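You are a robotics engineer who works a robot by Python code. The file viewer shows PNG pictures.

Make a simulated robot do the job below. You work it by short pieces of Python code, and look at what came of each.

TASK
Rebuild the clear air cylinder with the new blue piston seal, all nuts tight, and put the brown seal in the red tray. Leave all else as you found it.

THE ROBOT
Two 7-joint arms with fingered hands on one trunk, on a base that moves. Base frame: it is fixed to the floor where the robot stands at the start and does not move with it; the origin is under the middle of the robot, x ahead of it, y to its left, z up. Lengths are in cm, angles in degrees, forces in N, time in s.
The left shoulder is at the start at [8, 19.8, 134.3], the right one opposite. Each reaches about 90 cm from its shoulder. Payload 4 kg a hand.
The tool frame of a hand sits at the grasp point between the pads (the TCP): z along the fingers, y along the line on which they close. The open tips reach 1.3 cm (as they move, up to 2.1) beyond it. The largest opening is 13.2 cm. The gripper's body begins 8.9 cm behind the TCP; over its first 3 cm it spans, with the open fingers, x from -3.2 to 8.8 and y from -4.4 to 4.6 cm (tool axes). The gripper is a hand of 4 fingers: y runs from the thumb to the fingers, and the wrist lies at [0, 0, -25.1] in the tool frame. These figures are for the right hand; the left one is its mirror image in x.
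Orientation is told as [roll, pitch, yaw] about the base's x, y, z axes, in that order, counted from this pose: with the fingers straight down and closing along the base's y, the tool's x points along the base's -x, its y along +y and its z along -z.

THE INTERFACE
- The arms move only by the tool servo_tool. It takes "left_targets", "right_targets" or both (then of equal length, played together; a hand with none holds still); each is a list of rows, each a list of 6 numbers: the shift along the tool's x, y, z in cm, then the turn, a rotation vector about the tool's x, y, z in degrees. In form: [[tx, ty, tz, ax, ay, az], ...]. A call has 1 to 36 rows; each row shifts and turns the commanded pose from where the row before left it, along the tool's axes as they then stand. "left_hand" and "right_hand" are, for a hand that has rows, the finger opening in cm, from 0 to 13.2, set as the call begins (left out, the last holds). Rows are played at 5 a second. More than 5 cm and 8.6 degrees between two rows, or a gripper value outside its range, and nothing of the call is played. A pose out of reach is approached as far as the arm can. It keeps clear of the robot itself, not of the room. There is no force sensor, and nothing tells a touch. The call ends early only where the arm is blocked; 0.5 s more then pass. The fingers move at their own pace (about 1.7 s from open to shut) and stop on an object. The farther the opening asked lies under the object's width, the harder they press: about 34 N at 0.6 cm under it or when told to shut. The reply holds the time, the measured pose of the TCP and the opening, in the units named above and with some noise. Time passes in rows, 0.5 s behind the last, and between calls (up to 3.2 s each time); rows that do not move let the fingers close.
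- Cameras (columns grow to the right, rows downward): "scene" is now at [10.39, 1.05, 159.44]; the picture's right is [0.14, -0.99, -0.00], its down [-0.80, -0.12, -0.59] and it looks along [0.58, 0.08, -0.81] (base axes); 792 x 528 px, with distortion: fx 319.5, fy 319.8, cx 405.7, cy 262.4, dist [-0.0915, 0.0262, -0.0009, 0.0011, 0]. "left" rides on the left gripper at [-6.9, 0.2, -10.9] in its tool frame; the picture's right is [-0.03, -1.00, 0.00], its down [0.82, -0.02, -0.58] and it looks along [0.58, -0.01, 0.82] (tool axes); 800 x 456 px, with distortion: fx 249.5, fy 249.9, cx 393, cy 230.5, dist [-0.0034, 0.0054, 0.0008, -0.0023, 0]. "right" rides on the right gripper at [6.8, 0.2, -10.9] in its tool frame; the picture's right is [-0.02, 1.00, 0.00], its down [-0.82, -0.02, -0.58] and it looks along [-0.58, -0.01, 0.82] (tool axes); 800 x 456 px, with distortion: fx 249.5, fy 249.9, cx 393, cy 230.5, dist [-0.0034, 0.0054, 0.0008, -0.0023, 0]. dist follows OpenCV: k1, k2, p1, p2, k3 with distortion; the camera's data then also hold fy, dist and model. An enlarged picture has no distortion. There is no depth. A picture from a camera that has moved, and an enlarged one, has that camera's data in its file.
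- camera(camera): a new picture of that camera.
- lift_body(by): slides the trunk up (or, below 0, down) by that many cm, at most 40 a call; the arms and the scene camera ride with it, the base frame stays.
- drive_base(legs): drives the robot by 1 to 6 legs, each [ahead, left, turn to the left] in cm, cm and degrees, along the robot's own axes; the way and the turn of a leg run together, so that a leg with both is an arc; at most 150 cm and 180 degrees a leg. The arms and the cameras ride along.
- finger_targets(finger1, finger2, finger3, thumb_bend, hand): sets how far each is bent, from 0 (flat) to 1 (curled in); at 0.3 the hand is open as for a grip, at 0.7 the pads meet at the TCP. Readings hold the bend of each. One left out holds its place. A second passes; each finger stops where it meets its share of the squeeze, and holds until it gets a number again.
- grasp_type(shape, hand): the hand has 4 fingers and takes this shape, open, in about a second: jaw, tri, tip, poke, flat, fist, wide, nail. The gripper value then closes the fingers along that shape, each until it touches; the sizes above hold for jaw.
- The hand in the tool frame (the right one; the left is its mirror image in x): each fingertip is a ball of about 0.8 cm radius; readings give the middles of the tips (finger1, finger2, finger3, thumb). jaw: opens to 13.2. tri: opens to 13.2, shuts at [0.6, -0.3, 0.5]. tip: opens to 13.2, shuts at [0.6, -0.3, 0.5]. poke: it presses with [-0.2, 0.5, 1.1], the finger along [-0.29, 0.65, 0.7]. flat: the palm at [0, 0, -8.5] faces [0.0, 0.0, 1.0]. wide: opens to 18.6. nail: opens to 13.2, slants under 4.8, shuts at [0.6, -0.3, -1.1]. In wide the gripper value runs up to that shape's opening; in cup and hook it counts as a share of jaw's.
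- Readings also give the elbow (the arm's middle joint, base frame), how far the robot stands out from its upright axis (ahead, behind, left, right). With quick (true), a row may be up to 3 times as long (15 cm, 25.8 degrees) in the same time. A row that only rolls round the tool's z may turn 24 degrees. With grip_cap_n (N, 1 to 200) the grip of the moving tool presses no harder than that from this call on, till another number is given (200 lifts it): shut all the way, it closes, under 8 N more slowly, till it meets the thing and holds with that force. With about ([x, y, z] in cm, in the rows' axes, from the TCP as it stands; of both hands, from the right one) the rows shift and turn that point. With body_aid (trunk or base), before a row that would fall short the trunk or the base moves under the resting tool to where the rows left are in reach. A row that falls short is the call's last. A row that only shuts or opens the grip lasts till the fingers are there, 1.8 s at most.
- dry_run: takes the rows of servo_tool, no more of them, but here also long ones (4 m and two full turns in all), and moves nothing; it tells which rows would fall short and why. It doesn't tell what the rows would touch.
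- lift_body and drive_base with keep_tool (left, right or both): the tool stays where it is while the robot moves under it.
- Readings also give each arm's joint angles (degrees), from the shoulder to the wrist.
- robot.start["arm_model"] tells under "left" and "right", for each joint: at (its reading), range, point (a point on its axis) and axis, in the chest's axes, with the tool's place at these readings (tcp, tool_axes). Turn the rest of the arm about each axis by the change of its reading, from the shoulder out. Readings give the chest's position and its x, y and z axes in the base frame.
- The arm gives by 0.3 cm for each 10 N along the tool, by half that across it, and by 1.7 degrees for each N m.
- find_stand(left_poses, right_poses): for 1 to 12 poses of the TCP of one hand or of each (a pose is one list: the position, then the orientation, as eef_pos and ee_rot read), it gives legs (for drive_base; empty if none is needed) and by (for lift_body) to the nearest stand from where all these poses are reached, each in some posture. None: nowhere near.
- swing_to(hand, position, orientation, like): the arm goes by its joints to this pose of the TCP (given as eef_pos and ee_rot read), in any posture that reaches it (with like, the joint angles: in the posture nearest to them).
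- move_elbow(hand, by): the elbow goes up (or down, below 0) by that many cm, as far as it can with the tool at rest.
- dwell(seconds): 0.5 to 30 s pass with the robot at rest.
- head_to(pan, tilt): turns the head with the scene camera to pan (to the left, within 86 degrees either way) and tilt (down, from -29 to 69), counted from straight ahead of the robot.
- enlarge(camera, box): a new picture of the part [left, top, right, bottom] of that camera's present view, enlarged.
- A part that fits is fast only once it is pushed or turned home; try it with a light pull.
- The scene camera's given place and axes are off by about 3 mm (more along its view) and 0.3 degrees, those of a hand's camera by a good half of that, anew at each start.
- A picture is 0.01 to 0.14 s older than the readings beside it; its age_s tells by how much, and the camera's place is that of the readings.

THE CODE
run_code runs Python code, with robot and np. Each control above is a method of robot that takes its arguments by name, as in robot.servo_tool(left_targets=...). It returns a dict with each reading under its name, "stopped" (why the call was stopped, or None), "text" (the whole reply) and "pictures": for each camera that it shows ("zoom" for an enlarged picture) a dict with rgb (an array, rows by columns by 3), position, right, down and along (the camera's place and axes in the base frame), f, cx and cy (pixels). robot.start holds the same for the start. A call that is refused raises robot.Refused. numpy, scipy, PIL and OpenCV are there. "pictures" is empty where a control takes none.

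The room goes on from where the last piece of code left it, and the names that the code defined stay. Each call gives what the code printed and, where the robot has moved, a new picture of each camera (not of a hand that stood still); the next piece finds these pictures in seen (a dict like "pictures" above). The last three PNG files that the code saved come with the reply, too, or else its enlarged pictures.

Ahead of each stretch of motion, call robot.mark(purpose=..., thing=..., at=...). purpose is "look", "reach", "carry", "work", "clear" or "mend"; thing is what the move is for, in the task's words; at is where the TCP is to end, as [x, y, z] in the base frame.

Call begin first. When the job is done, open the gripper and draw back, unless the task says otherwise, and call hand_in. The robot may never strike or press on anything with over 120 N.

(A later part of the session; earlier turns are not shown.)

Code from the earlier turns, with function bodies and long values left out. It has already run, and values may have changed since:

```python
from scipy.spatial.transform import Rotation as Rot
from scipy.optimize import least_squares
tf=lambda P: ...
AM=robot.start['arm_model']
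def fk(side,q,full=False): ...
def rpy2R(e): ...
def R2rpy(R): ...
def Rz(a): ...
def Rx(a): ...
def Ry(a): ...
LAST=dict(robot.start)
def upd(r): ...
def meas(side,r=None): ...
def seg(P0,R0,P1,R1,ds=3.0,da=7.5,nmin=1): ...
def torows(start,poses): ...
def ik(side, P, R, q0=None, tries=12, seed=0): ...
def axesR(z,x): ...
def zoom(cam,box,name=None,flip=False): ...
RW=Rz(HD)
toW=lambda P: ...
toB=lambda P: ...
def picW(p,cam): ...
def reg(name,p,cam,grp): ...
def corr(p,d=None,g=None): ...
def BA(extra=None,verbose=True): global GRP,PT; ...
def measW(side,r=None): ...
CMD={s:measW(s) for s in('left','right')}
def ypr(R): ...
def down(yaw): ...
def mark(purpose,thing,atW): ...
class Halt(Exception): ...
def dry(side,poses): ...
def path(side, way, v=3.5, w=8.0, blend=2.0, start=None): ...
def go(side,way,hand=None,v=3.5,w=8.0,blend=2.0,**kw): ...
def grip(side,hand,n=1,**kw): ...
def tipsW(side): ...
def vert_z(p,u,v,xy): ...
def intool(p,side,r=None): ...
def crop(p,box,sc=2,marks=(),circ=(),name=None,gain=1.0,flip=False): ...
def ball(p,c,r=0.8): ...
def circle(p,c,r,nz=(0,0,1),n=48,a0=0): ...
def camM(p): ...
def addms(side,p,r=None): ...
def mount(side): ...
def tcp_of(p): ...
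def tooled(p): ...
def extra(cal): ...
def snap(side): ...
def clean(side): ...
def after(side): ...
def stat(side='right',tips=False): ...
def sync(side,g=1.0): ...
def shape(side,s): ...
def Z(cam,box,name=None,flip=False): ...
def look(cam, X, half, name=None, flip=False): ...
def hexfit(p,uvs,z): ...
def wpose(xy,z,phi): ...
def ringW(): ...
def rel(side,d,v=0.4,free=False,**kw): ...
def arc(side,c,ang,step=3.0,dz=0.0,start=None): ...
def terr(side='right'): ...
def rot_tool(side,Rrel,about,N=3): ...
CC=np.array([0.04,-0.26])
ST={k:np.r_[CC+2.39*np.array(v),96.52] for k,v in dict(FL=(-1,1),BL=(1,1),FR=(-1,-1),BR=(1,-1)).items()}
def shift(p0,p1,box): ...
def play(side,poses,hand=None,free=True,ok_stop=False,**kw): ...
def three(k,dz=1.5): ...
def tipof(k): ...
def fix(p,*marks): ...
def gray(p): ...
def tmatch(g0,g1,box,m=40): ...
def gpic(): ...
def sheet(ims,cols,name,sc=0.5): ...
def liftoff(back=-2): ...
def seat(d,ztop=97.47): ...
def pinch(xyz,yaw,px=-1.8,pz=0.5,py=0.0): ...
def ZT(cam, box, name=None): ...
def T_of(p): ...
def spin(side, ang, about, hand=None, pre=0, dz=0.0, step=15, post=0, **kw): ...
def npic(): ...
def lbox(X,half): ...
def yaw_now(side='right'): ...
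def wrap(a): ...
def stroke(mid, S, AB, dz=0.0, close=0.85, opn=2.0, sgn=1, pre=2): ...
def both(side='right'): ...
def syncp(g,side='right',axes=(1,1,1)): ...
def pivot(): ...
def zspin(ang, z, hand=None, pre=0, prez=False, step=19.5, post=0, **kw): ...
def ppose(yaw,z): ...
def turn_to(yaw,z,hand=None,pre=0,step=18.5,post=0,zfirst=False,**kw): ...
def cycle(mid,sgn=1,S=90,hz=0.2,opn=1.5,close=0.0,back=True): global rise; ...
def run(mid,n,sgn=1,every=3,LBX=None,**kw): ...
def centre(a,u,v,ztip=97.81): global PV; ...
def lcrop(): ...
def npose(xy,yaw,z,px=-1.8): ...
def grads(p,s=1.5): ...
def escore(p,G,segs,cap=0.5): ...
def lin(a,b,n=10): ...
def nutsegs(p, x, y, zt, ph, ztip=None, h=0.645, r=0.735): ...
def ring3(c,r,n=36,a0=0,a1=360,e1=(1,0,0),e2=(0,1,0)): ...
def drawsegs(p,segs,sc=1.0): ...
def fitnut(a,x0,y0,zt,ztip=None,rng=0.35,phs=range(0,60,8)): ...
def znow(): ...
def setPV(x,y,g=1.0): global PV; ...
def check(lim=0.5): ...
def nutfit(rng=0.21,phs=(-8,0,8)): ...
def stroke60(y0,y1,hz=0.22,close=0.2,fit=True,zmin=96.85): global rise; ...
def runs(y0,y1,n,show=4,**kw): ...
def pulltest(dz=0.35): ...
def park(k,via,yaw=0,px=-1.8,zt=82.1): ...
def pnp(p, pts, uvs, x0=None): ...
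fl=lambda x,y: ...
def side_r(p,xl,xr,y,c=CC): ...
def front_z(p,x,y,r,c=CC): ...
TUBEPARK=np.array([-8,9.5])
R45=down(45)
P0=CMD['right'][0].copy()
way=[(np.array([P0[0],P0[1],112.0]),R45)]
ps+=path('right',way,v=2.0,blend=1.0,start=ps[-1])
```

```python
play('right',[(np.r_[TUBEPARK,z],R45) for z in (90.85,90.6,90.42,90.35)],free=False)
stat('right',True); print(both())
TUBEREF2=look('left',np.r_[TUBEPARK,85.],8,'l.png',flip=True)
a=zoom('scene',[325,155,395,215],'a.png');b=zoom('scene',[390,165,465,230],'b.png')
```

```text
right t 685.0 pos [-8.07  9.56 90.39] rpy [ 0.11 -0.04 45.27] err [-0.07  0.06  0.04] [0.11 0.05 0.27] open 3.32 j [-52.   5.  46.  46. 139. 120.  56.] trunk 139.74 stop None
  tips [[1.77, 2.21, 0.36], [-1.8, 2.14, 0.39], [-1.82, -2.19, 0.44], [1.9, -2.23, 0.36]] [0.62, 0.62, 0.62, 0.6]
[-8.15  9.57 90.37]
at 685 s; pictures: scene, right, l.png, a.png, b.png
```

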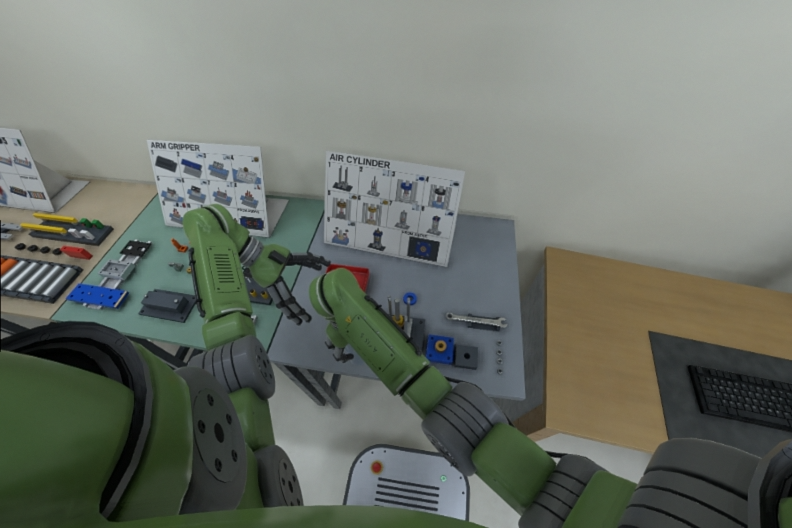

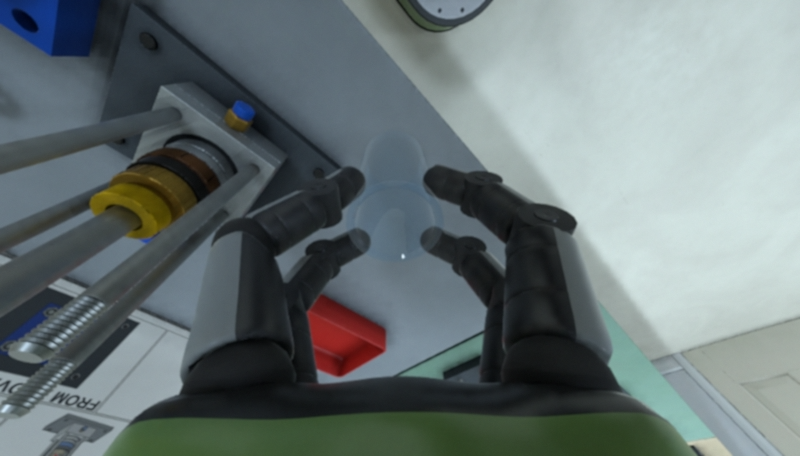

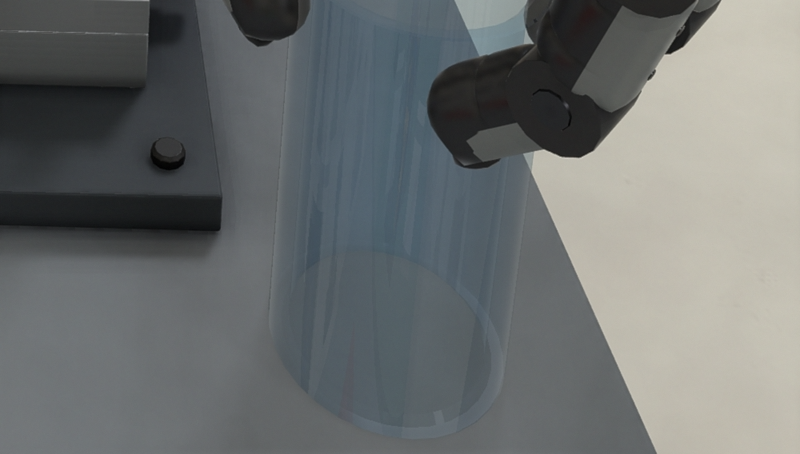

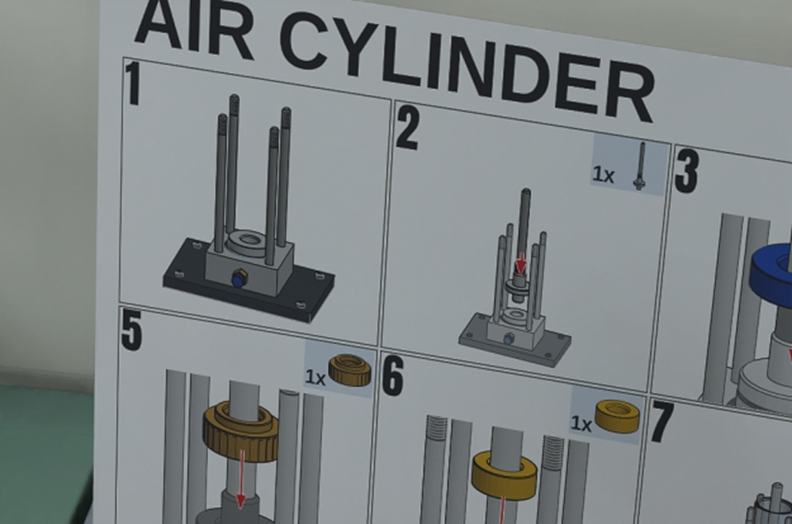

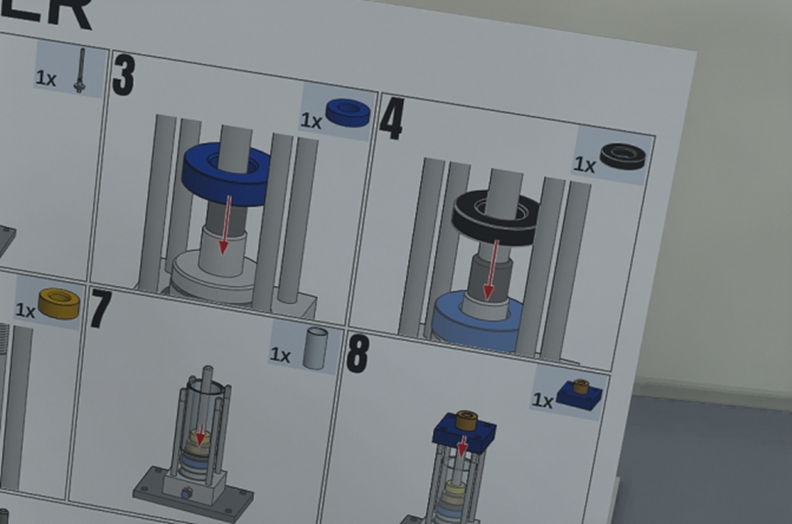

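```python
def tilt(th,az=90,top=True,side='right'):
    # hand pointing along azimuth az (table frame), th from straight down; camera on top or underneath
    a=np.array([np.cos(np.radians(az)),np.sin(np.radians(az)),0]);s,c=np.sin(np.radians(th)),np.cos(np.radians(th))
    z=a*s-np.array([0,0,c]);up=a*c+np.array([0,0,s]);x=up if top else -up
    return axesR(z,x if side=='right' else -x)
def ikW(side,P,R,trunk=None,q0=None,tries=8):
    C=np.array(LAST['chest position'],float);A=np.array(LAST['chest axes']).T
    if trunk: C[2]=trunk
    return ik(side,A.T@(toB(P)-C),A.T@RW@R,q0,tries)
def rpose(c,R,px=-1.8): return np.array(c,float)-R@np.array([px,0,0.5]),R
for trunk in (139.7,133,126):
    print('trunk',trunk)
    for nm,c,th,az in [('seal',(0,0,87.6),62,90),('top',(0,0,102.5),62,90),('nut',(0,0,89.6),85,90),('nuttop',(0,0,102.5),85,90),('block',(-4.5,-19.2,84.5),85,90),('blue',(11.2,-2,82.6),62,90),('park',(14,-12,82.6),62,90),('tray',(15,20,83.5),62,60),('tray',(15,20,83.5),62,90)]:
        e,q=ikW('right',*rpose(c,tilt(th,az)),trunk);print('  R',nm,round(e,2),np.round(q))
    for yaw in (0,90,180,270):
        R=down(yaw);e,q=ikW('left',*rpose((0,0,99.8),R,1.8),trunk);print('  L',yaw,round(e,2),np.round(q))
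```

```text
trunk 139.7
  R seal 7.2 [ -20.    5.  -12.  104. -157.   80. -172.]
  R top 4.74 [ -14.   10.  -12.  121. -160.  104. -172.]
  R nut 10.77 [ -15.    1.  -12.  105. -138.   73. -172.]
  R nuttop 7.12 [ -10.    5.  -12.  116. -137.   90. -172.]
  R block 6.22 [ 28.  30. -12.  41. 164. 164.  64.]
  R blue 10.06 [ -16.   20.  -12.   79. -157.   72. -172.]
  R park 1.94 [   6.   50.  -12.   19. -144.   90.  121.]
  R tray 2.06 [ -36.   44.  -12.   33. -120.   23. -172.]
  R tray 7.99 [ -34.   46.  -12.   40. -145.   48. -172.]
  L 0 0.0 [ -16.   -8.   56.   70.  107.  163. -147.]
  L 90 0.0 [-15. -15.  60.  73. 106. 164. -60.]
  L 180 0.0 [-18. -18.  63.  74. 106. 164.  34.]
  L 270 0.0 [-20. -12.  58.  72. 106. 164. 125.]
trunk 133
  R seal 6.12 [ -17.    6.  -12.  112. -159.   91. -172.]
  R top 3.53 [ -12.   16.  -12.  125. -161.  115. -172.]
  R nut 8.95 [ -12.    2.  -12.  111. -137.   82. -172.]
  R nuttop 4.96 [  -7.    9.  -12.  120. -135.   98. -172.]
  R block 6.06 [ 27.  10.  43.   2. 164. 164.  62.]
  R blue 8.94 [ -14.   20.  -12.   89. -158.   82. -172.]
  R park 11.42 [  1.  41. -12.  69. 164. 141. 127.]
  R tray 0.0 [ -35.   30.   10.   36. -133.   32. -163.]
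  R tray 5.96 [ -32.   46.  -12.   49. -147.   58. -172.]
  L 0 0.0 [ -16.  -16.   85.   49.  106.  164. -148.]
  L 90 0.0 [-15. -23.  90.  51. 106. 164. -60.]
  L 180 0.0 [-18. -27.  92.  53. 106. 164.  34.]
  L 270 0.0 [-20. -20.  88.  50. 106. 164. 125.]
trunk 126
  R seal 4.95 [ -15.    9.  -12.  120. -160.  102. -172.]
  R top 2.2 [ -10.   24.  -12.  128. -162.  127. -172.]
  R nut 6.88 [  -9.    5.  -12.  117. -137.   91. -172.]
  R nuttop 2.49 [  -5.   15.  -12.  123. -134.  105. -172.]
  R block 6.61 [ 26. -11.  78.   2. 164. 164.  74.]
  R blue 7.79 [ -11.   22.  -12.   97. -159.   93. -172.]
  R park 8.97 [  3.  44. -12.  72. 164. 151. 123.]
  R tray 0.0 [ -35.   22.   21.   48. -153.   43. -146.]
  R tray 4.27 [ -30.   46.  -12.   57. -150.   69. -172.]
  L 0 2.61 [ -17.  -15.   95.   43.  106.  164. -148.]
  L 90 3.52 [ -15.  -25.   95.   56.   74. -164.  -91.]
  L 180 3.89 [ -18.  -30.   95.   62.   74. -164.    2.]
  L 270 3.13 [ -20.  -21.   95.   50.   74. -164.   94.]
at 685 s; pictures: none, as the robot has not moved
```

```python
def sols(side,P,R,trunk=None,j3s=(0,30,60,85)):
    C=np.array(LAST['chest position'],float);A=np.array(LAST['chest axes']).T
    if trunk: C[2]=trunk
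    Pc,Rc=A.T@(toB(P)-C),A.T@RW@R;out=[];rng=np.random.default_rng(0)
    for j3 in j3s:
        S={}
        for t in range(10):
            x0=np.r_[0,0,70,rng.uniform(-170,170,3)]
            def f(x):
                p,M=fk(side,np.r_[x[:2],j3,x[2:]]);return np.r_[p-Pc,20*Rot.from_matrix(M.T@Rc).as_rotvec()]
            s=least_squares(f,x0,method='lm',max_nfev=300)
            q=(np.r_[s.x[:2],j3,s.x[2:]]+180)%360-180
            if np.linalg.norm(s.fun)<0.05 and abs(q[0])<107 and q[3]>19: S[q[5]>0]=q
            if len(S)==2: break
        out+=list(S.values())
    return out
def show(side,P,R,trunk=None,**kw):
    lo,hi=np.array(AM[side]['range']).T
    for q in sols(side,P,R,trunk,**kw): print('     ',np.round(q).astype(int),'ok %d'%min((q-lo).min(),(hi-q).min()) if (q>lo).all() and (q<hi).all() else '')
for side,az,px in (('right',90,-1.8),('left',-90,1.8)):
  for top in (True,False):
    print(side,'top',top)
    show(side,*rpose((0,0,87.6),tilt(62,az,top,side),px if top else -px))
```

```text
right top True
      [  -9    7    0   79 -147   96  152] ok 17
      [ -9   7   0  79  91 -96  30] ok 26
      [  -9   -6   30   58 -145   93  149] ok 19
      [ -9  -6  30  58  91 -93  25] ok 55
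      [  -9  -15   60   26 -140   88  142] ok 23
      [ -9 -15  60  26  91 -88  13] ok 24
right top False
      [  -9    7    0   79   91  -96 -150] ok 21
      [  -9    7    0   79 -147   96  -28] ok 17
      [  -9   -6   30   58 -145   93  -31] ok 19
      [  -9   -6   30   58   91  -93 -155] ok 16
      [  -9  -15   60   26   91  -88 -167] ok 5
      [  -9  -15   60   26 -140   88  -38] ok 23
left top True
      [  15    9    0   77  105 -126   34] ok 26
      [  15    9    0   77 -164  126  124] 
      [  15   -4   30   56  102 -123   28] ok 41
      [  15   -4   30   56 -163  123  122] ok 1
      [  15  -12   60   23   97 -115   14] ok 21
      [  15  -12   60   23 -159  115  118] ok 4
left top False
      [  15    9    0   77  105 -126 -146] ok 25
      [  15    9    0   77 -164  126  -56] 
      [  15   -4   30   56 -163  123  -58] ok 1
      [  15   -4   30   56  102 -123 -152] ok 19
      [  15  -12   60   23   97 -115 -166] ok 5
      [  15  -12   60   23 -159  115  -62] ok 4
at 685 s; pictures: none, as the robot has not moved
```

```python
def showp(side,P,R,trunk=None,j3s=(0,30,60,90),sign=1):
    lo,hi=np.array(AM[side]['range']).T
    o=[]
    for q in sols(side,P,R,trunk,j3s):
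        if sign and q[5]*sign<0: continue
        o.append(str(np.round(q).astype(int))+('ok%d'%min((q-lo).min(),(hi-q).min()) if (q>lo).all() and (q<hi).all() else 'X'))
    print('    ',' '.join(o))
for side,px in (('right',-1.8),('left',1.8)):
  for nm,c,th,az in [('seal',(0,0,87.6),62,0),('top',(0,0,102.5),62,0),('nut',(0,0,89.6),85,0),('nuttop',(0,0,102.5),85,0),('blue',(11.2,-2,82.6),62,45 if side=='right' else -50),('tray',(15,20,83.5),60,35 if side=='right' else 0)]:
    print(side,nm)
    showp(side,*rpose(c,tilt(th,az,True,side),px),j3s=(0,45,90))
```

```text
right seal
     [-60  -3   0  91 100  74 -33]ok26 [-60 -24  45  59  98  70 -24]ok42
right top
     [-60  -1   0 117 100  95 -66]ok26 [-60 -25  45  88 101  89 -57]ok40 [-60 -48  90  51 101  77 -39]ok5
right nut
     [-66  -2   0  75  66  78  -5]ok26 [-66 -20  45  39  62  79   4]ok36
right nuttop
     [-66  -7   0 104  76  80 -33]ok26 [-66 -29  45  75  73  79 -25]ok36 [-66 -46  90  30  66  78  -6]ok5
right blue
     [ -17    4    0   73 -133   35 -164]ok7 [ -17  -13   45   36 -116   30  180]X
right tray
     
left seal
     [-36 -24   0 109 115  48 -39]ok26 [-36 -47  45  80 109  43 -28]ok18 [-36 -66  90  38  88  37   1]X
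left top
     [-36 -23   0 136 123  73 -72]ok10 [-36 -50  45 110 123  65 -63]ok15 [-36 -82  90  79 116  50 -43]X
left nut
     [-43 -24   0  94  62  52  10]ok26 [-43 -45  45  62  54  55  19]ok20
left nuttop
     [-44 -30   0 123  86  51 -22]ok24 [-44 -55  45  95  78  51 -11]ok10 [-44 -81  90  59  61  53  11]X
left blue
     [   5    4    0   73 -133   62  168]ok4 [   5  -13   45   37 -124   58  158]ok13
left tray
     [  15   -1    0   83 -156   30 -134]ok7 [  15  -21   45   49 -142   22 -145]ok21
at 685 s; pictures: none, as the robot has not moved
```

```python
for trunk in (139.7,132):
  print('trunk',trunk)
  for nm,c,ths,azs in [('blue',(11.2,-2,82.6),(50,62),(-45,-30,20,30,40)),('tray',(14,18,83.3),(50,62),(-20,0,20,35))]:
    for th in ths:
      for az in azs:
        print(nm,th,az,end='');showp('right',*rpose(c,tilt(th,az)),trunk,j3s=(0,45))
```

```text
trunk 139.7
blue 50 -45     
blue 50 -30     [-47  30   0  45 104  83 -20]ok26
blue 50 20     [-32   6   0  79 154  43 -81]ok10 [-32 -13  45  45 152  33 -74]ok11
blue 50 30     [ -27    5    0   80  174   41 -106]X [ -27  -14   45   45  177   31 -105]X
blue 50 40     [ -22    6    0   79 -169   45 -131]X [ -22  -12   45   44 -162   36 -135]ok2
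blue 62 -45     
blue 62 -30     [-51  37   0  21  87  81   2]ok19
blue 62 20     [-33   2   0  76 138  23 -55]ok25 [-33 -16  45  40 118  16 -31]ok37
blue 62 30     [ -27    1    0   76 -174   19 -107]X [ -27  -17   45   41 -159    9 -117]ok5
blue 62 40     [ -20    3    0   75 -140   28 -151]ok21 [ -20  -15   45   39 -119   22 -170]ok2
tray 50 -20     
tray 50 0     
tray 50 20     
tray 50 35     [-44  38   0  31 154  24 -71]ok10
tray 62 -20     
tray 62 0     
tray 62 20     
tray 62 35     [-45  34   0  29  96  10  -7]ok26
trunk 132
blue 50 -45     [-47  36   0  48  96 107 -28]ok26
blue 50 -30     [-47  25   0  67 101  98 -40]ok26 [-47   9  45  27 103  89 -28]ok25
blue 50 20     [-32   5   0  95 152  60 -91]ok11 [-32 -17  45  64 153  51 -86]ok10
blue 50 30     [ -27    4    0   96  168   58 -110]X [ -27  -17   45   64  171   49 -108]X
blue 50 40     [ -22    5    0   94 -179   61 -129]X [ -22  -16   45   63 -174   53 -130]X
blue 62 -45     [-51  43   0  27  86 104 -12]ok24
blue 62 -30     [-51  25   0  59  89  95 -27]ok26
blue 62 20     [-33  -1   0  94 149  38 -75]ok15 [-33 -22  45  62 145  30 -67]ok18
blue 62 30     [ -27   -1    0   94  177   36 -106]X [ -27  -22   45   63 -179   27 -105]X
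blue 62 40     [ -20    0    0   93 -160   42 -136]ok3 [ -20  -21   45   61 -152   34 -142]ok12
tray 50 -20     
tray 50 0     
tray 50 20     [-49  35   0  52 134  53 -61]ok26
tray 50 35     [-44  31   0  59 157  47 -88]ok6
tray 62 -20     
tray 62 0     
tray 62 20     [-51  30   0  53 118  41 -40]ok26
tray 62 35     [-45  25   0  61 152  29 -74]ok11
at 685 s; pictures: none, as the robot has not moved
```

```python
def lp(c,th=62,az=-90): return rpose(c,tilt(th,az,True,'left'),1.8)
for trunk in (139.7,135):
  print('trunk',trunk)
  for nm,c,th,az in [('seal',(0,0,87.6),62,-93),('top',(0,0,102.5),62,-93),('nut',(0,0,89.6),85,-93),('blue',(11.2,-2,82.6),62,-75),('park',(10,6,82.6),62,-70),('park',(3,14,82.6),62,-70),('tray',(15,20,83.5),62,-45)]:
    print(nm,end='');showp('left',*lp(c,th,az),trunk,j3s=(0,30,60),sign=-1)
  for th,y in ((35,-15),(40,-17),(30,-15)):
    print('obs',th,end='');showp('right',np.array([0,y,102.]),tilt(th,90,False),trunk,j3s=(30,60,85))
  for yaw in (-90,0,90,180):
    print('spin',yaw,end='');showp('right',*rpose((0,0,99.8),down(yaw)),trunk,j3s=(30,60,85))
```

```text
trunk 139.7
seal     [  15   11    0   74  106 -130   34]ok26 [  15   -2   30   53  103 -126   27]ok38
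top     [  15   12    0  101  135 -155   80]ok8 [  15   -3   30   82  130 -151   72]ok12 [  15  -17   60   58  121 -143   58]ok20
nut     [  19   20    0   46  129 -139   26]ok25
blue     [ 10  23   0  47  92 -91  11]ok26
park     [ 20  20   0  51  93 -98  13]ok26 [ 20  11  30  23  92 -94   5]ok20
park     [  35   14    0   60   98 -117   18]ok26 [  35    3   30   35   95 -112   11]ok33
tray     [ 33  23   0  49  90 -84  13]ok26 [ 33  14  30  20  91 -80   4]ok18
obs 35     [  2  -3  30  95 150 159 -52]ok4 [  2 -19  60  73 161 144 -44]ok2 [  2 -31  85  50 169 130 -40]X
obs 40     [  8  -4  30  93 156 159 -56]ok4 [  8 -19  60  70 166 145 -49]X [  8 -30  85  47 173 131 -46]X
obs 30     [  0  -2  30  96 138 167 -58]X [  0 -18  60  74 154 147 -45]ok10 [  0 -30  85  52 163 131 -39]ok0
spin -90     [-38  16  30  72 107 162 146]ok1 [-38   4  60  45 126 140 164]ok7
spin 0     [-38  -1  60  54 121 147  69]ok17 [-38  -8  85  25 135 127  83]ok10
spin 90     [-35  -1  60  53 122 146 -24]ok18 [-35  -7  85  23 135 126 -10]ok10
spin 180     [ -35   17   30   71  109  161 -126]ok3 [ -35    5   60   44  127  139 -108]ok24
trunk 135
seal     [  15   10    0   84  114 -138   48]ok26 [  15   -4   30   64  110 -134   41]ok30 [  15  -14   60   35  103 -126   28]ok33
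top     [  15   15    0  106  147 -165   97]X [  15    0   30   88  141 -160   89]ok4 [  15  -15   60   64  130 -151   73]ok12
nut     [  19   15    0   63  137 -144   42]ok20 [  19    3   30   39  133 -141   35]ok22
blue     [ 10  19   0  63  92 -98  25]ok26 [ 10   7  30  39  92 -94  18]ok37
park     [  20   17    0   66   95 -105   26]ok26 [  20    5   30   43   94 -102   20]ok40
park     [  35   12    0   73  104 -125   32]ok26 [  35   -1   30   51  101 -121   25]ok43
tray     [ 33  19   0  64  89 -90  26]ok26 [ 33   7  30  41  90 -87  20]ok38
obs 35     [  2 -15  60  78 149 160 -53]ok3 [  2 -28  85  56 162 142 -44]ok1
obs 40     [  8 -16  60  76 155 160 -56]ok3 [  8 -28  85  53 167 143 -49]X
obs 30     [  0 -14  60  79 137 168 -59]X [  0 -27  85  57 155 145 -44]ok8
spin -90     [-38   7  60  49 112 158 150]ok6
spin 0     [-38   2  60  58  97 173  45]X [-38  -6  85  31 125 141  73]ok10
spin 90     [-35   3  60  57 101 169 -45]X [-35  -5  85  29 126 140 -19]ok10
spin 180     [ -35    8   60   48  113  156 -122]ok7
at 685 s; pictures: none, as the robot has not moved
```

```python
TUBESET=(both(),CMD['right'][0].copy())
OBSR=(np.array([0,-17,100.]),tilt(24,90,False))
P=CMD['right'][0]
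way=[(P+[0,0,5],R45),(np.array([-10,3,104.]),down(55)),(np.array([-8,-10,105.]),tilt(10,80,False)),OBSR]
ps=path('right',way,v=3.5,w=8,blend=2.0)
dry('right',ps);print(len(ps))
mark('clear','tube',OBSR[0])
grip('right',6.5,2,grip_cap_n=200)
play('right',ps[:3],free=False)
play('right',ps[3:],hand=12)
stat('right')
a=look('right',np.array([0,0,93.]),14,'a.png',flip=True);b=look('left',np.r_[TUBEPARK,85.],8,'b.png',flip=True)
```

```text
every row is in reach
14
right t 690.4 pos [ -0.15 -16.89 100.12] rpy [ -0.01 -24.09  90.17] err [-0.11  0.08  0.09] [ 0.07 -0.01  0.12] open 11.95 j [ -1. -28.  78.  58. 154. 136. -42.] trunk 139.25 stop None
at 690 s; pictures: scene, right, a.png, b.png
```

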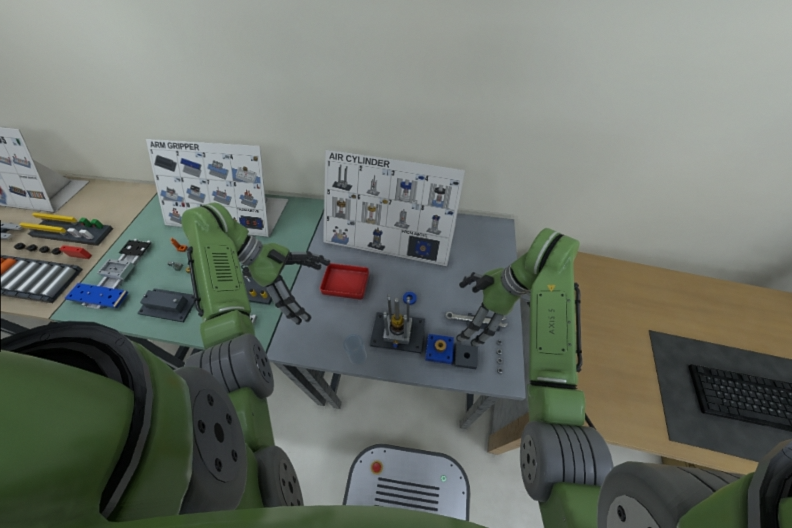

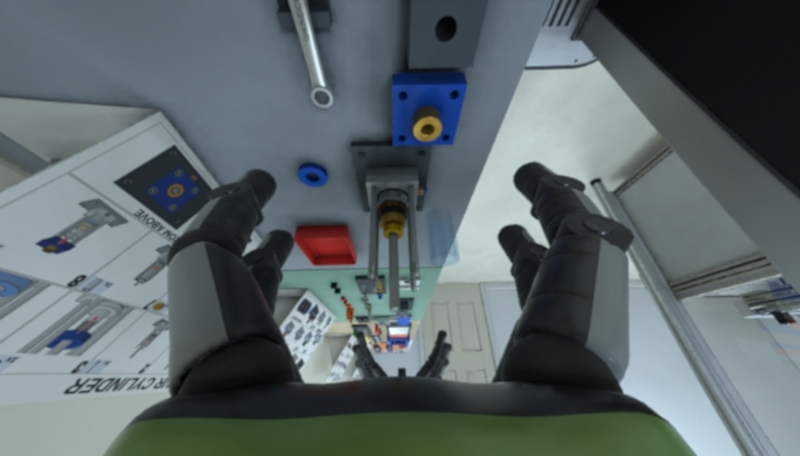

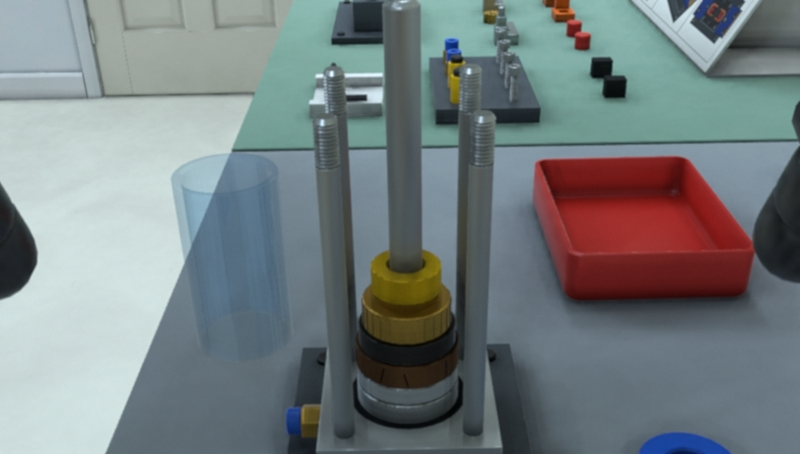

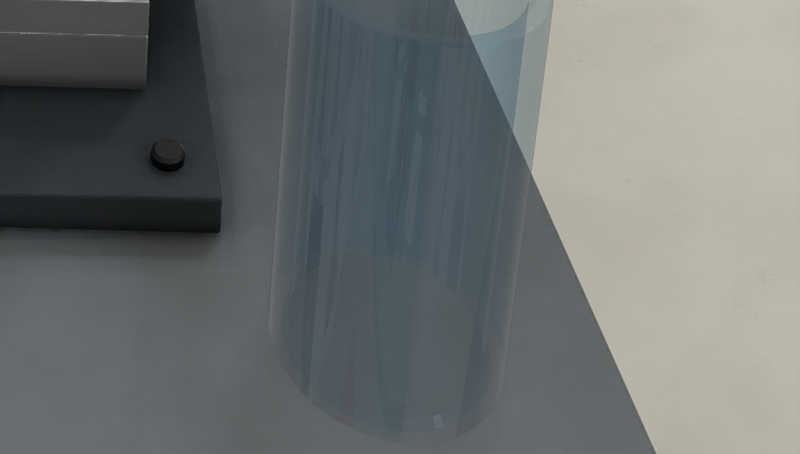

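```python
SR0=look('right',np.array([0,0,88.8]),5.2,None);SL0=look('left',np.array([0,0,88.8]),5.6,None);SS0=look('scene',np.array([0,0,88.8]),5,None)
def over(p,items,name=None,flip=False,c=None,sc=1.6):
    c=CC if c is None else c
    H,Wd=p['rgb'].shape[:2]
    return crop(p,(0,0,Wd,H),sc,circ=[circle(p,(c[0],c[1],z),r) for z,r in items],name=name,flip=flip)
STK=[(86.3,1.9),(87.1,1.97),(88.1,1.97),(89.0,1.86),(90.1,1.68),(91.3,1.3)]
over(SR0,STK,'a.png',True);over(SL0,STK,'b.png',True);over(SS0,STK,'c.png')
print(CC)
```

```text
[ 0.04 -0.26]
at 690 s; pictures: a.png, b.png, c.png
```

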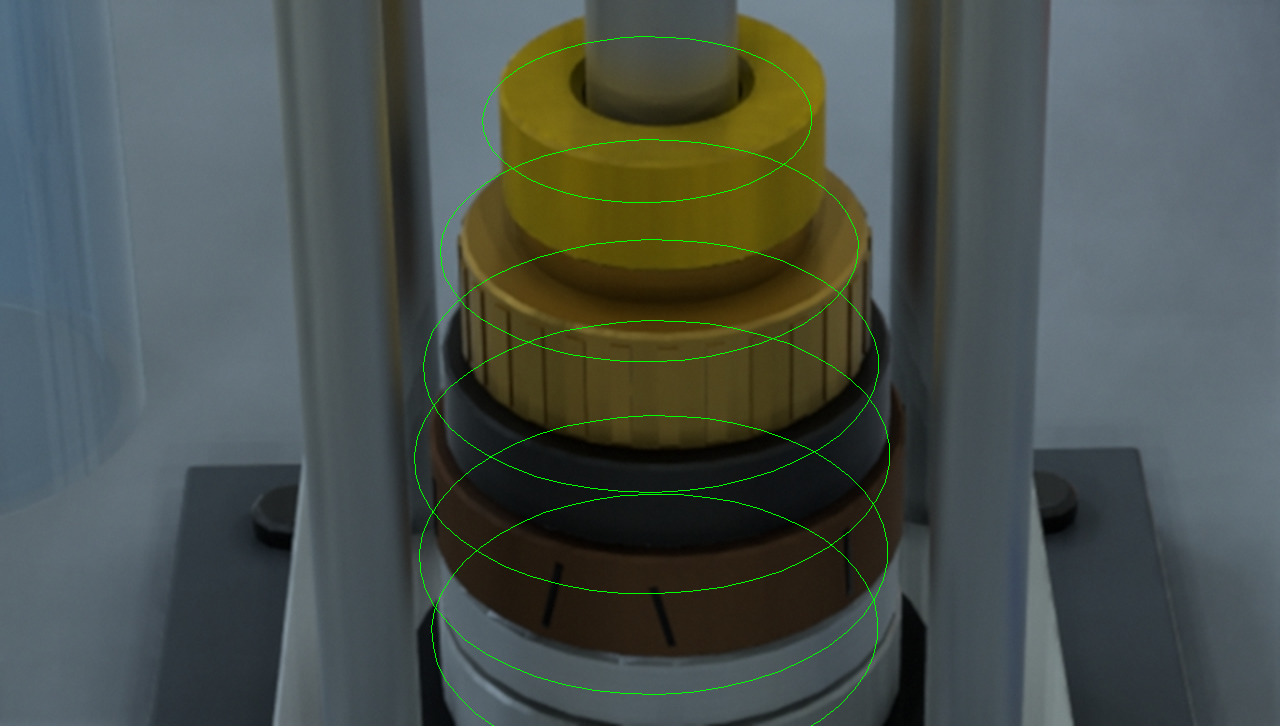

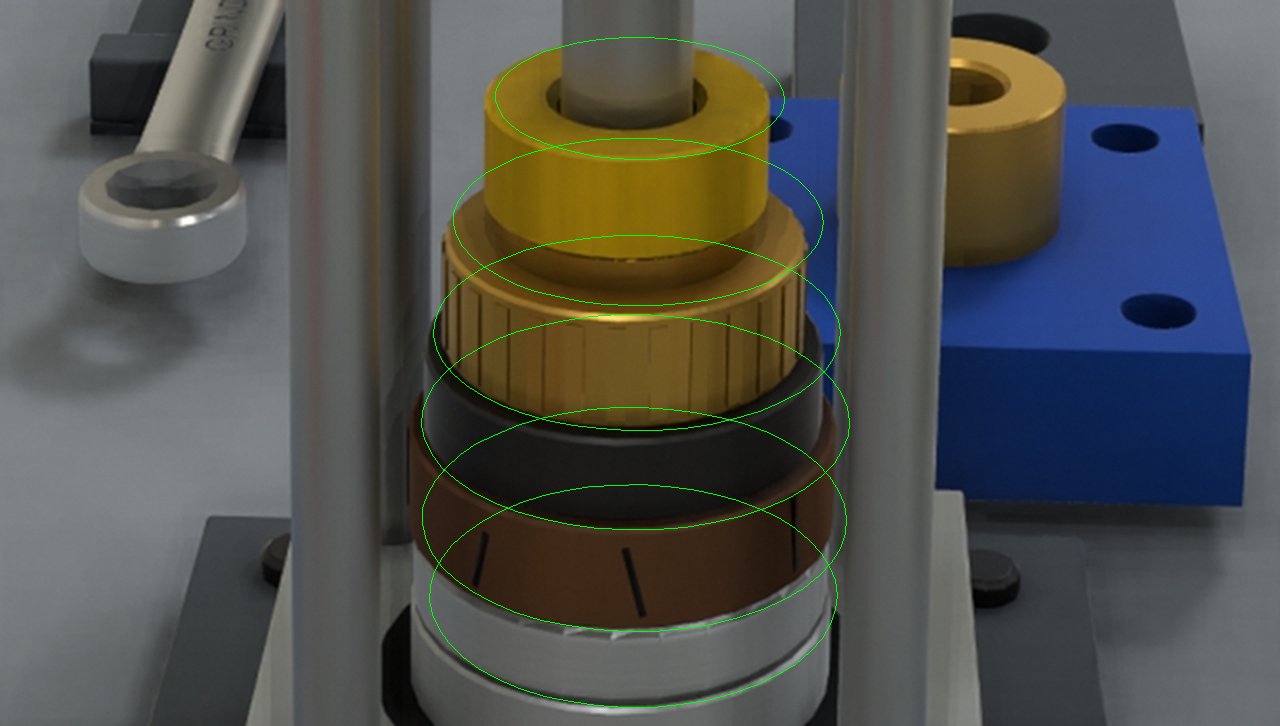

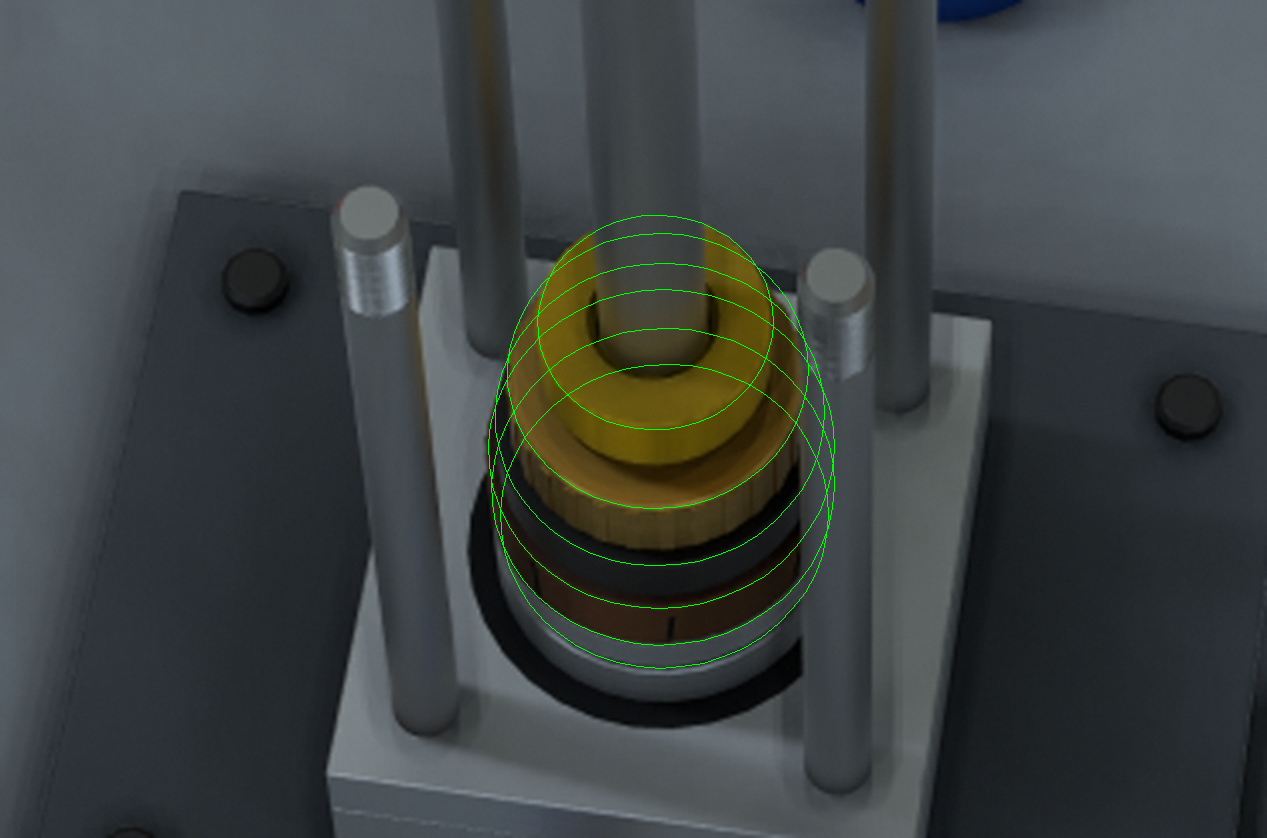

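```python
def fkW(side,q,trunk=None):
    C=np.array(LAST['chest position'],float);A=np.array(LAST['chest axes']).T
    if trunk: C[2]=trunk
    P,M,pts=fk(side,q,True);return toW(C+A@P),RW.T@A@M,[toW(C+A@p) for p in pts]
q0=np.array(LAST['left_joint angles'])
print(fkW('left',q0)[0],clean('left')[0])
def jl(qa,qb,n=10):
    Pa,Pb=fkW('left',qa)[0],fkW('left',qb)[0]
    for s in np.linspace(0,1,n+1):
        q=qa+(qb-qa)*s;P,R,pts=fkW('left',q);t=np.clip((P-Pa)@(Pb-Pa)/((Pb-Pa)@(Pb-Pa)),0,1)
        print(round(s,1),P.round(1),'z',R[:,2].round(2),'cam',(-R[:,0]).round(2),'wrist',pts[5].round(0),'dev',round(np.linalg.norm(P-Pa-t*(Pb-Pa)),1))
for c in [(0,8,102.),(-6,16,106.)]:
    S=[q for q in sols('left',*lp(c,62,-90),None,(30,60)) if q[5]<0];print(S)
    jl(q0,S[-1])
```

```text
[ -0.93  19.76 102.1 ] [ -0.81  19.69 102.06]
[array([  25.88,  -12.62,   60.  ,   52.19,  134.54, -160.71,   67.64])]
0.0 [ -0.9  19.8 102.1] z [-0.   -0.64 -0.76] cam [ 0.    0.76 -0.64] wrist [ -1.  36. 121.] dev 0.0
0.1 [-0.3 30.4 96.1] z [ 0.01 -0.2  -0.98] cam [ 0.01  0.98 -0.2 ] wrist [ -1.  35. 121.] dev 12.3
0.2 [ 3.8 41.6 96.3] z [ 0.17  0.27 -0.95] cam [-0.02  0.96  0.27] wrist [ -0.  35. 120.] dev 23.1
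0.3 [ 10.1  49.4 102.4] z [ 0.41  0.6  -0.68] cam [-0.12  0.78  0.62] wrist [ -0.  34. 120.] dev 31.6
0.4 [ 16.7  51.  112. ] z [ 0.67  0.69 -0.27] cam [-0.27  0.57  0.78] wrist [ -0.  34. 119.] dev 37.2
0.5 [ 21.4  45.6 121.9] z [0.85 0.5  0.14] cam [-0.4   0.45  0.8 ] wrist [ -0.  33. 118.] dev 39.5
0.6 [ 22.6  35.  128.6] z [0.9  0.1  0.43] cam [-0.43  0.42  0.8 ] wrist [  0.  32. 118.] dev 38.5
0.7 [ 19.7  22.3 129.7] z [ 0.78 -0.38  0.49] cam [-0.35  0.4   0.85] wrist [  0.  32. 117.] dev 34.4
0.8 [ 13.7  11.5 124.7] z [ 0.54 -0.78  0.32] cam [-0.19  0.26  0.95] wrist [  0.  31. 117.] dev 25.3
0.9 [  6.3   6.1 115.1] z [ 0.25 -0.97 -0.04] cam [-0.05 -0.06  1.  ] wrist [  0.  30. 116.] dev 13.0
1.0 [ -0.    7.6 103.8] z [-0.   -0.88 -0.47] cam [ 0.   -0.47  0.88] wrist [ -0.  30. 116.] dev 0.0
[]
Traceback (most recent call last):
  File "code113", line 14, in <module>
    jl(q0,S[-1])
          ~^^^^
IndexError: list index out of range
at 690 s; pictures: none, as the robot has not moved
```

```python
from scipy.interpolate import PchipInterpolator as PC
def design(qa,qb,mid,j5m,j3m,sm=None,n=60):
    Pa,Pb=fkW('left',qa)[0],fkW('left',qb)[0]
    sm=qa[5]/(qa[5]-qb[5])
    fP=PC([0,sm,1],np.array([Pa,mid,Pb]));f5=PC([0,sm-.1,sm+.1,1],[qa[4],j5m,j5m,qb[4]]);f3=PC([0,sm,1],[qa[2],j3m,qb[2]])
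    q=qa.copy();out=[]
    for s in np.linspace(0,1,n+1):
        q[2]=f3(s);q[4]=f5(s);q[5]=qa[5]+(qb[5]-qa[5])*s;q[6]=qa[6]+(qb[6]-qa[6])*s
        def f(x):
            q[[0,1,3]]=x;return fkW('left',q)[0]-fP(s)
        r=least_squares(f,q[[0,1,3]].copy());q[[0,1,3]]=r.x;out.append(q.copy())
    return np.array(out)
S=[q for q in sols('left',*lp((0,7,99.),62,-90),None,(30,45)) if q[5]<0];print(S)
Q=design(q0,S[-1],np.array([12,24,103.]),115,45)
tot=0;Rp=None
for i,q in enumerate(Q):
    P,R,pts=fkW('left',q)
    if Rp is not None: tot+=np.degrees(Rot.from_matrix(Rp.T@R).magnitude())
    Rp=R
    if i%4==0: print(np.round(q).astype(int),P.round(0),'z',R[:,2].round(2),'cam',(-R[:,0]).round(2),'wr',pts[5].round(0),'el',pts[3].round(0),round(tot))
```

```text
[array([  24.64,   -1.31,   30.  ,   74.04,  137.01, -161.75,   72.39]), array([  24.64,   -7.9 ,   45.  ,   62.01,  130.54, -156.44,   63.92])]
[ 34 -12  82  29 143 164 -95] [ -1.  20. 102.] z [-0.   -0.64 -0.76] cam [ 0.    0.76 -0.64] wr [ -1.  36. 121.] el [-26.  19. 120.] 0
[ 20 -22  75  65 136 142 -85] [  2.  21. 102.] z [ 0.17 -0.14 -0.98] cam [ 0.24  0.97 -0.1 ] wr [ -2.  25. 127.] el [-29.  15. 116.] 37
[  9 -26  68  78 129 121 -74] [  5.  22. 103.] z [ 0.33  0.21 -0.92] cam [0.3  0.9  0.32] wr [ -3.  17. 126.] el [-31.  13. 114.] 62
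[  1 -30  61  84 124 100 -64] [  7.  23. 103.] z [ 0.48  0.44 -0.76] cam [0.3  0.73 0.61] wr [ -5.  12. 122.] el [-34.  12. 112.] 82
[ -3 -33  56  85 119  78 -53] [  9.  24. 103.] z [ 0.63  0.54 -0.56] cam [0.26 0.53 0.81] wr [ -7.  10. 117.] el [-37.  12. 111.] 99
[ -2 -35  51  85 116  57 -42] [ 10.  24. 103.] z [ 0.76  0.53 -0.37] cam [0.2  0.36 0.91] wr [ -9.  10. 112.] el [-39.  12. 110.] 113
[  2 -37  47  83 115  36 -32] [ 11.  24. 103.] z [ 0.86  0.45 -0.22] cam [0.12 0.25 0.96] wr [-10.  13. 109.] el [-41.  11. 110.] 125
[  9 -37  45  81 115  14 -21] [ 12.  24. 103.] z [ 0.94  0.33 -0.11] cam [0.04 0.21 0.98] wr [-12.  16. 106.] el [-42.  11. 110.] 135
[ 17 -37  45  77 115  -7 -10] [ 12.  24. 103.] z [ 0.98  0.19 -0.03] cam [-0.01  0.2   0.98] wr [-13.  19. 104.] el [-42.  10. 110.] 145
[ 25 -35  45  74 115 -28   0] [ 12.  23. 103.] z [1.   0.02 0.02] cam [-0.02  0.21  0.98] wr [-14.  23. 102.] el [-41.  10. 110.] 155
[ 32 -33  45  70 115 -50  11] [ 11.  22. 103.] z [ 0.98 -0.17  0.04] cam [-0.    0.22  0.98] wr [-14.  26. 102.] el [-39.  11. 109.] 167
[ 37 -28  45  65 117 -71  21] [ 10.  20. 102.] z [ 0.92 -0.39  0.04] cam [0.05 0.21 0.98] wr [-14.  29. 102.] el [-37.  12. 109.] 180
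[ 39 -23  45  60 119 -92  32] [  8.  17. 102.] z [ 0.79 -0.62  0.  ] cam [0.13 0.17 0.98] wr [-12.  32. 102.] el [-35.  14. 110.] 195
[  38  -16   45   55  122 -114   43] [  6.  14. 102.] z [ 0.57 -0.82 -0.08] cam [0.2  0.04 0.98] wr [ -9.  34. 104.] el [-32.  16. 110.] 213
[  33   -9   45   54  126 -135   53] [  3.  10. 101.] z [ 0.27 -0.93 -0.23] cam [ 0.19 -0.18  0.96] wr [ -4.  34. 107.] el [-29.  17. 111.] 234
[  25   -8   45   62  131 -156   64] [ -0.   7. 101.] z [-0.   -0.88 -0.47] cam [ 0.   -0.47  0.88] wr [ -0.  29. 113.] el [-28.  16. 111.] 259
at 690 s; pictures: none, as the robot has not moved
```

```python
PRE=lp((0.04,6,94.5),62,-88)
S=[q for q in sols('left',*PRE,None,(30,40)) if q[5]<0];print(S)
Q=design(q0,S[-1],np.array([13,24,103.]),113,45,n=200)
PS=[fkW('left',q)[:2] for q in Q]
d=np.r_[0,np.cumsum([max(np.degrees(Rot.from_matrix(a[1].T@b[1]).magnitude())/8.0,np.linalg.norm(a[0]-b[0])/3.5) for a,b in zip(PS[:-1],PS[1:])])]
print(d[-1])
N=int(np.ceil(d[-1]))+2
w=np.r_[0.4,0.75,np.ones(N-4),0.75,0.4];t=np.cumsum(w)/w.sum()*d[-1]
idx=[int(np.argmin(abs(d-x))) for x in t]
TO=[PS[i] for i in idx];TO[-1]=PRE
rows=np.array(torows(CMD['left'],TO));print(len(TO),np.linalg.norm(rows[:,3:],axis=1).round(1),np.linalg.norm(rows[:,:3],axis=1).max())
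print(robot.dry_run(left_targets=rows.tolist())['text'][:900])
for i in idx[::3]: 
    P,R,pts=fkW('left',Q[i]);print(np.round(Q[i]).astype(int),P.round(0),R[:,2].round(2),pts[5].round(0))
```

```text
[array([  23.76,   -3.65,   30.  ,   68.75,  119.93, -145.4 ,   52.21]), array([  23.76,   -7.88,   40.  ,   60.62,  117.25, -143.  ,   48.11])]
31.833693683321332
34 [3.8 6.7 5.9 7.9 9.3 6.3 7.7 8.8 8.2 7.7 7.3 8.2 7.7 8.3 7.6 7.7 8.5 7.6 7.9 7.8 7.6 8.3 7.3 7.9 8.7 7.2 7.8 8.5 7.7 8.3 7.  7.4 5.8 4. ] 2.2411375317116615
every row is in reach
left fingertips at the last pose, as now bent (base frame): [[70.1, 7.4, 97.7], [70.9, 8.9, 94.5], [58.0, 16.1, 94.5], [57.2, 14.6, 97.7]]
[ 33 -14  81  34 143 162 -95] [ -1.  20. 102.] [ 0.01 -0.6  -0.8 ] [ -1.  35. 122.]
[ 26 -19  78  53 139 151 -90] [  1.  21. 102.] [ 0.09 -0.33 -0.94] [ -1.  29. 126.]
[ 15 -23  72  69 133 134 -82] [  4.  22. 102.] [ 0.22  0.01 -0.98] [ -2.  21. 127.]
[  4 -26  66  78 126 111 -71] [  7.  23. 103.] [ 0.39  0.34 -0.86] [ -3.  14. 124.]
[ -3 -30  59  81 119  85 -59] [  9.  23. 103.] [ 0.57  0.53 -0.62] [ -5.  10. 118.]
[ -2 -34  51  81 114  52 -43] [ 12.  24. 103.] [ 0.79  0.53 -0.32] [ -8.  11. 111.]
[ 12 -35  45  78 113   4 -21] [ 13.  24. 103.] [ 0.96  0.27 -0.07] [-11.  17. 105.]
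[ 29 -31  43  71 113 -43   1] [ 12.  22. 102.] [ 0.99 -0.13  0.02] [-13.  25. 102.]
[ 37 -25  41  66 114 -80  19] [  9.  17. 100.] [ 0.86 -0.52 -0.03] [-13.  30. 101.]
[  36  -17   40   61  115 -108   32] [ 5. 12. 99.] [ 0.59 -0.79 -0.16] [ -9.  32. 103.]
[  30  -11   40   59  116 -129   42] [ 2.  8. 97.] [ 0.26 -0.91 -0.33] [ -4.  31. 106.]
[  24   -8   40   61  117 -143   48] [ 0.  6. 96.] [ 0.03 -0.88 -0.47] [ -1.  28. 108.]
at 690 s; pictures: scene
```

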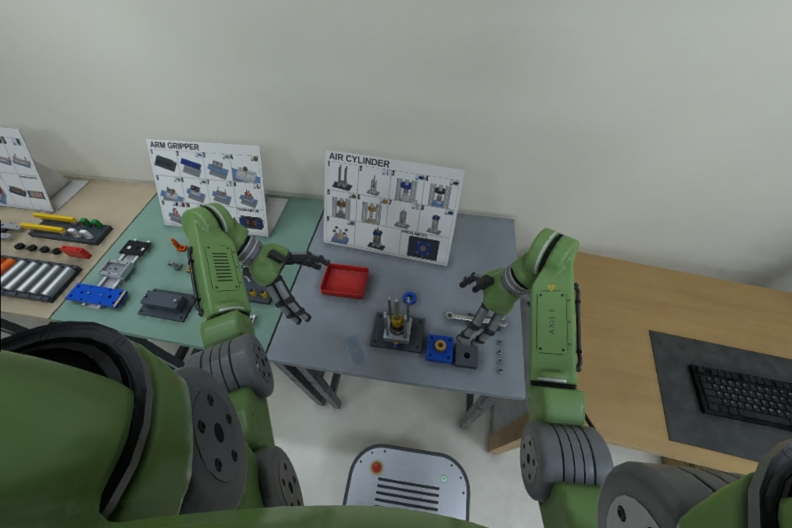

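```python
Qi=np.array([np.interp(t,d,Q[:,k]) for k in range(7)]).T
TO=[fkW('left',q)[:2] for q in Qi];TO[-1]=PRE
rows=np.array(torows(CMD['left'],TO));print(np.linalg.norm(rows[:,3:],axis=1).max())
txt=robot.dry_run(left_targets=rows.tolist())['text'].split('\n')[0];print(txt)
if 'every row' in txt:
    mark('reach','yellow bumper',lp((0.04,-0.26,91),62,-90)[0])
    play('left',TO,hand=7.4,ok_stop=True)
    stat('left',True)
    a=look('right',np.array([0,3,93.]),14,'a.png',flip=True)
```

```text
7.884481160137557
every row is in reach
left t 697.5 pos [ 0.22  5.6  96.29] rpy [  0.41 -62.03 -88.17] err [ 0.12 -0.   -0.02] [-0.02 -0.14  0.14] open 7.52 j [  24.  -15.   62.   39.  110. -135.   36.] trunk 139.45 stop None
  tips [[-1.8, 4.47, 0.58], [1.86, 4.51, 0.57], [1.77, -4.5, 0.63], [-1.79, -4.51, 0.46]] [0.48, 0.48, 0.48, 0.48]
at 698 s; pictures: scene, left, a.png
```

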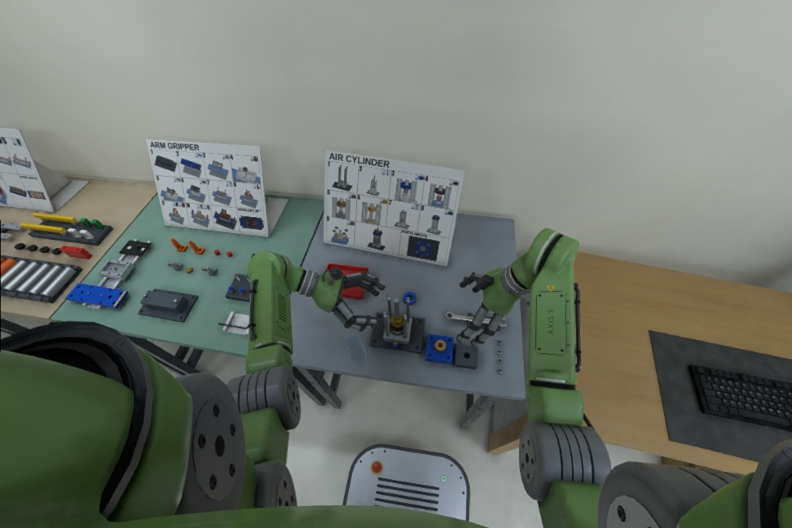

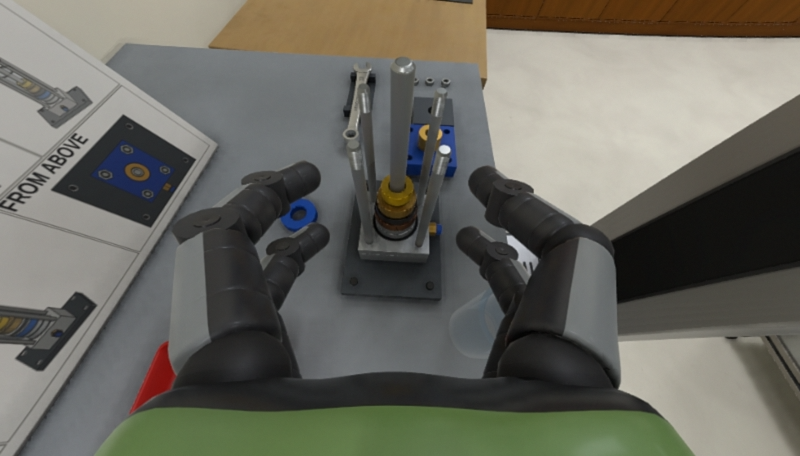

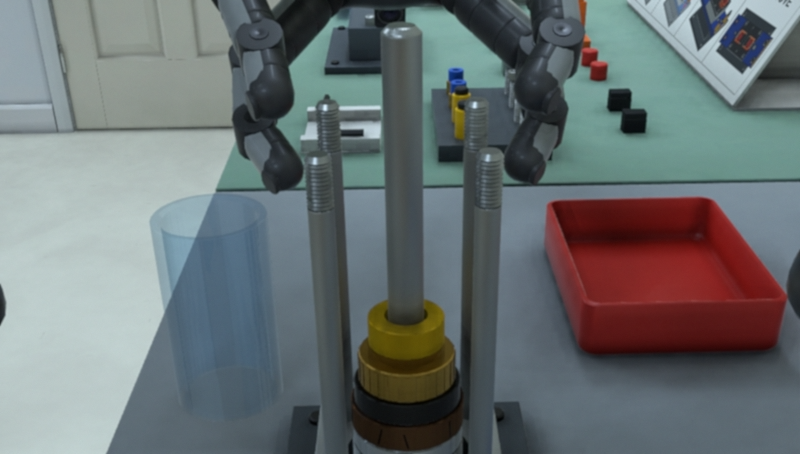

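```python
def cyl_over(p,name,items=STK,c=None,flip=False,sc=1.6,extra=()):
    c=CC if c is None else c
    H,Wd=p['rgb'].shape[:2]
    cs=[circle(p,(c[0],c[1],z),r) for z,r in items]+[circle(p,(c[0],c[1],100.7),0.45)]+[circle(p,tipof(k)+np.r_[np.array(c)-CC,0],0.3) for k in ST]+list(extra)
    return crop(p,(0,0,Wd,H),sc,circ=cs,name=name,flip=flip)
a=Z('left',[200,45,600,273]);cyl_over(a,'a.png',[(91.3,1.3),(87.1,1.97)],extra=[ball(a,clean('left')[0]+clean('left')[1]@np.array(t)) for t in LAST['left_fingertips']])
b=look('right',np.array([0,4,96.]),8);P,R=clean('left')
cyl_over(b,'b.png',[(91.3,1.3)],flip=True,extra=[ball(b,P+R@np.array(t)) for t in LAST['left_fingertips']])
c=look('scene',np.array([0,4,95.]),10);cyl_over(c,'c.png',[(91.3,1.3)],extra=[ball(c,P+R@np.array(t)) for t in LAST['left_fingertips']])
```

```text
at 698 s; pictures: a.png, b.png, c.png
```

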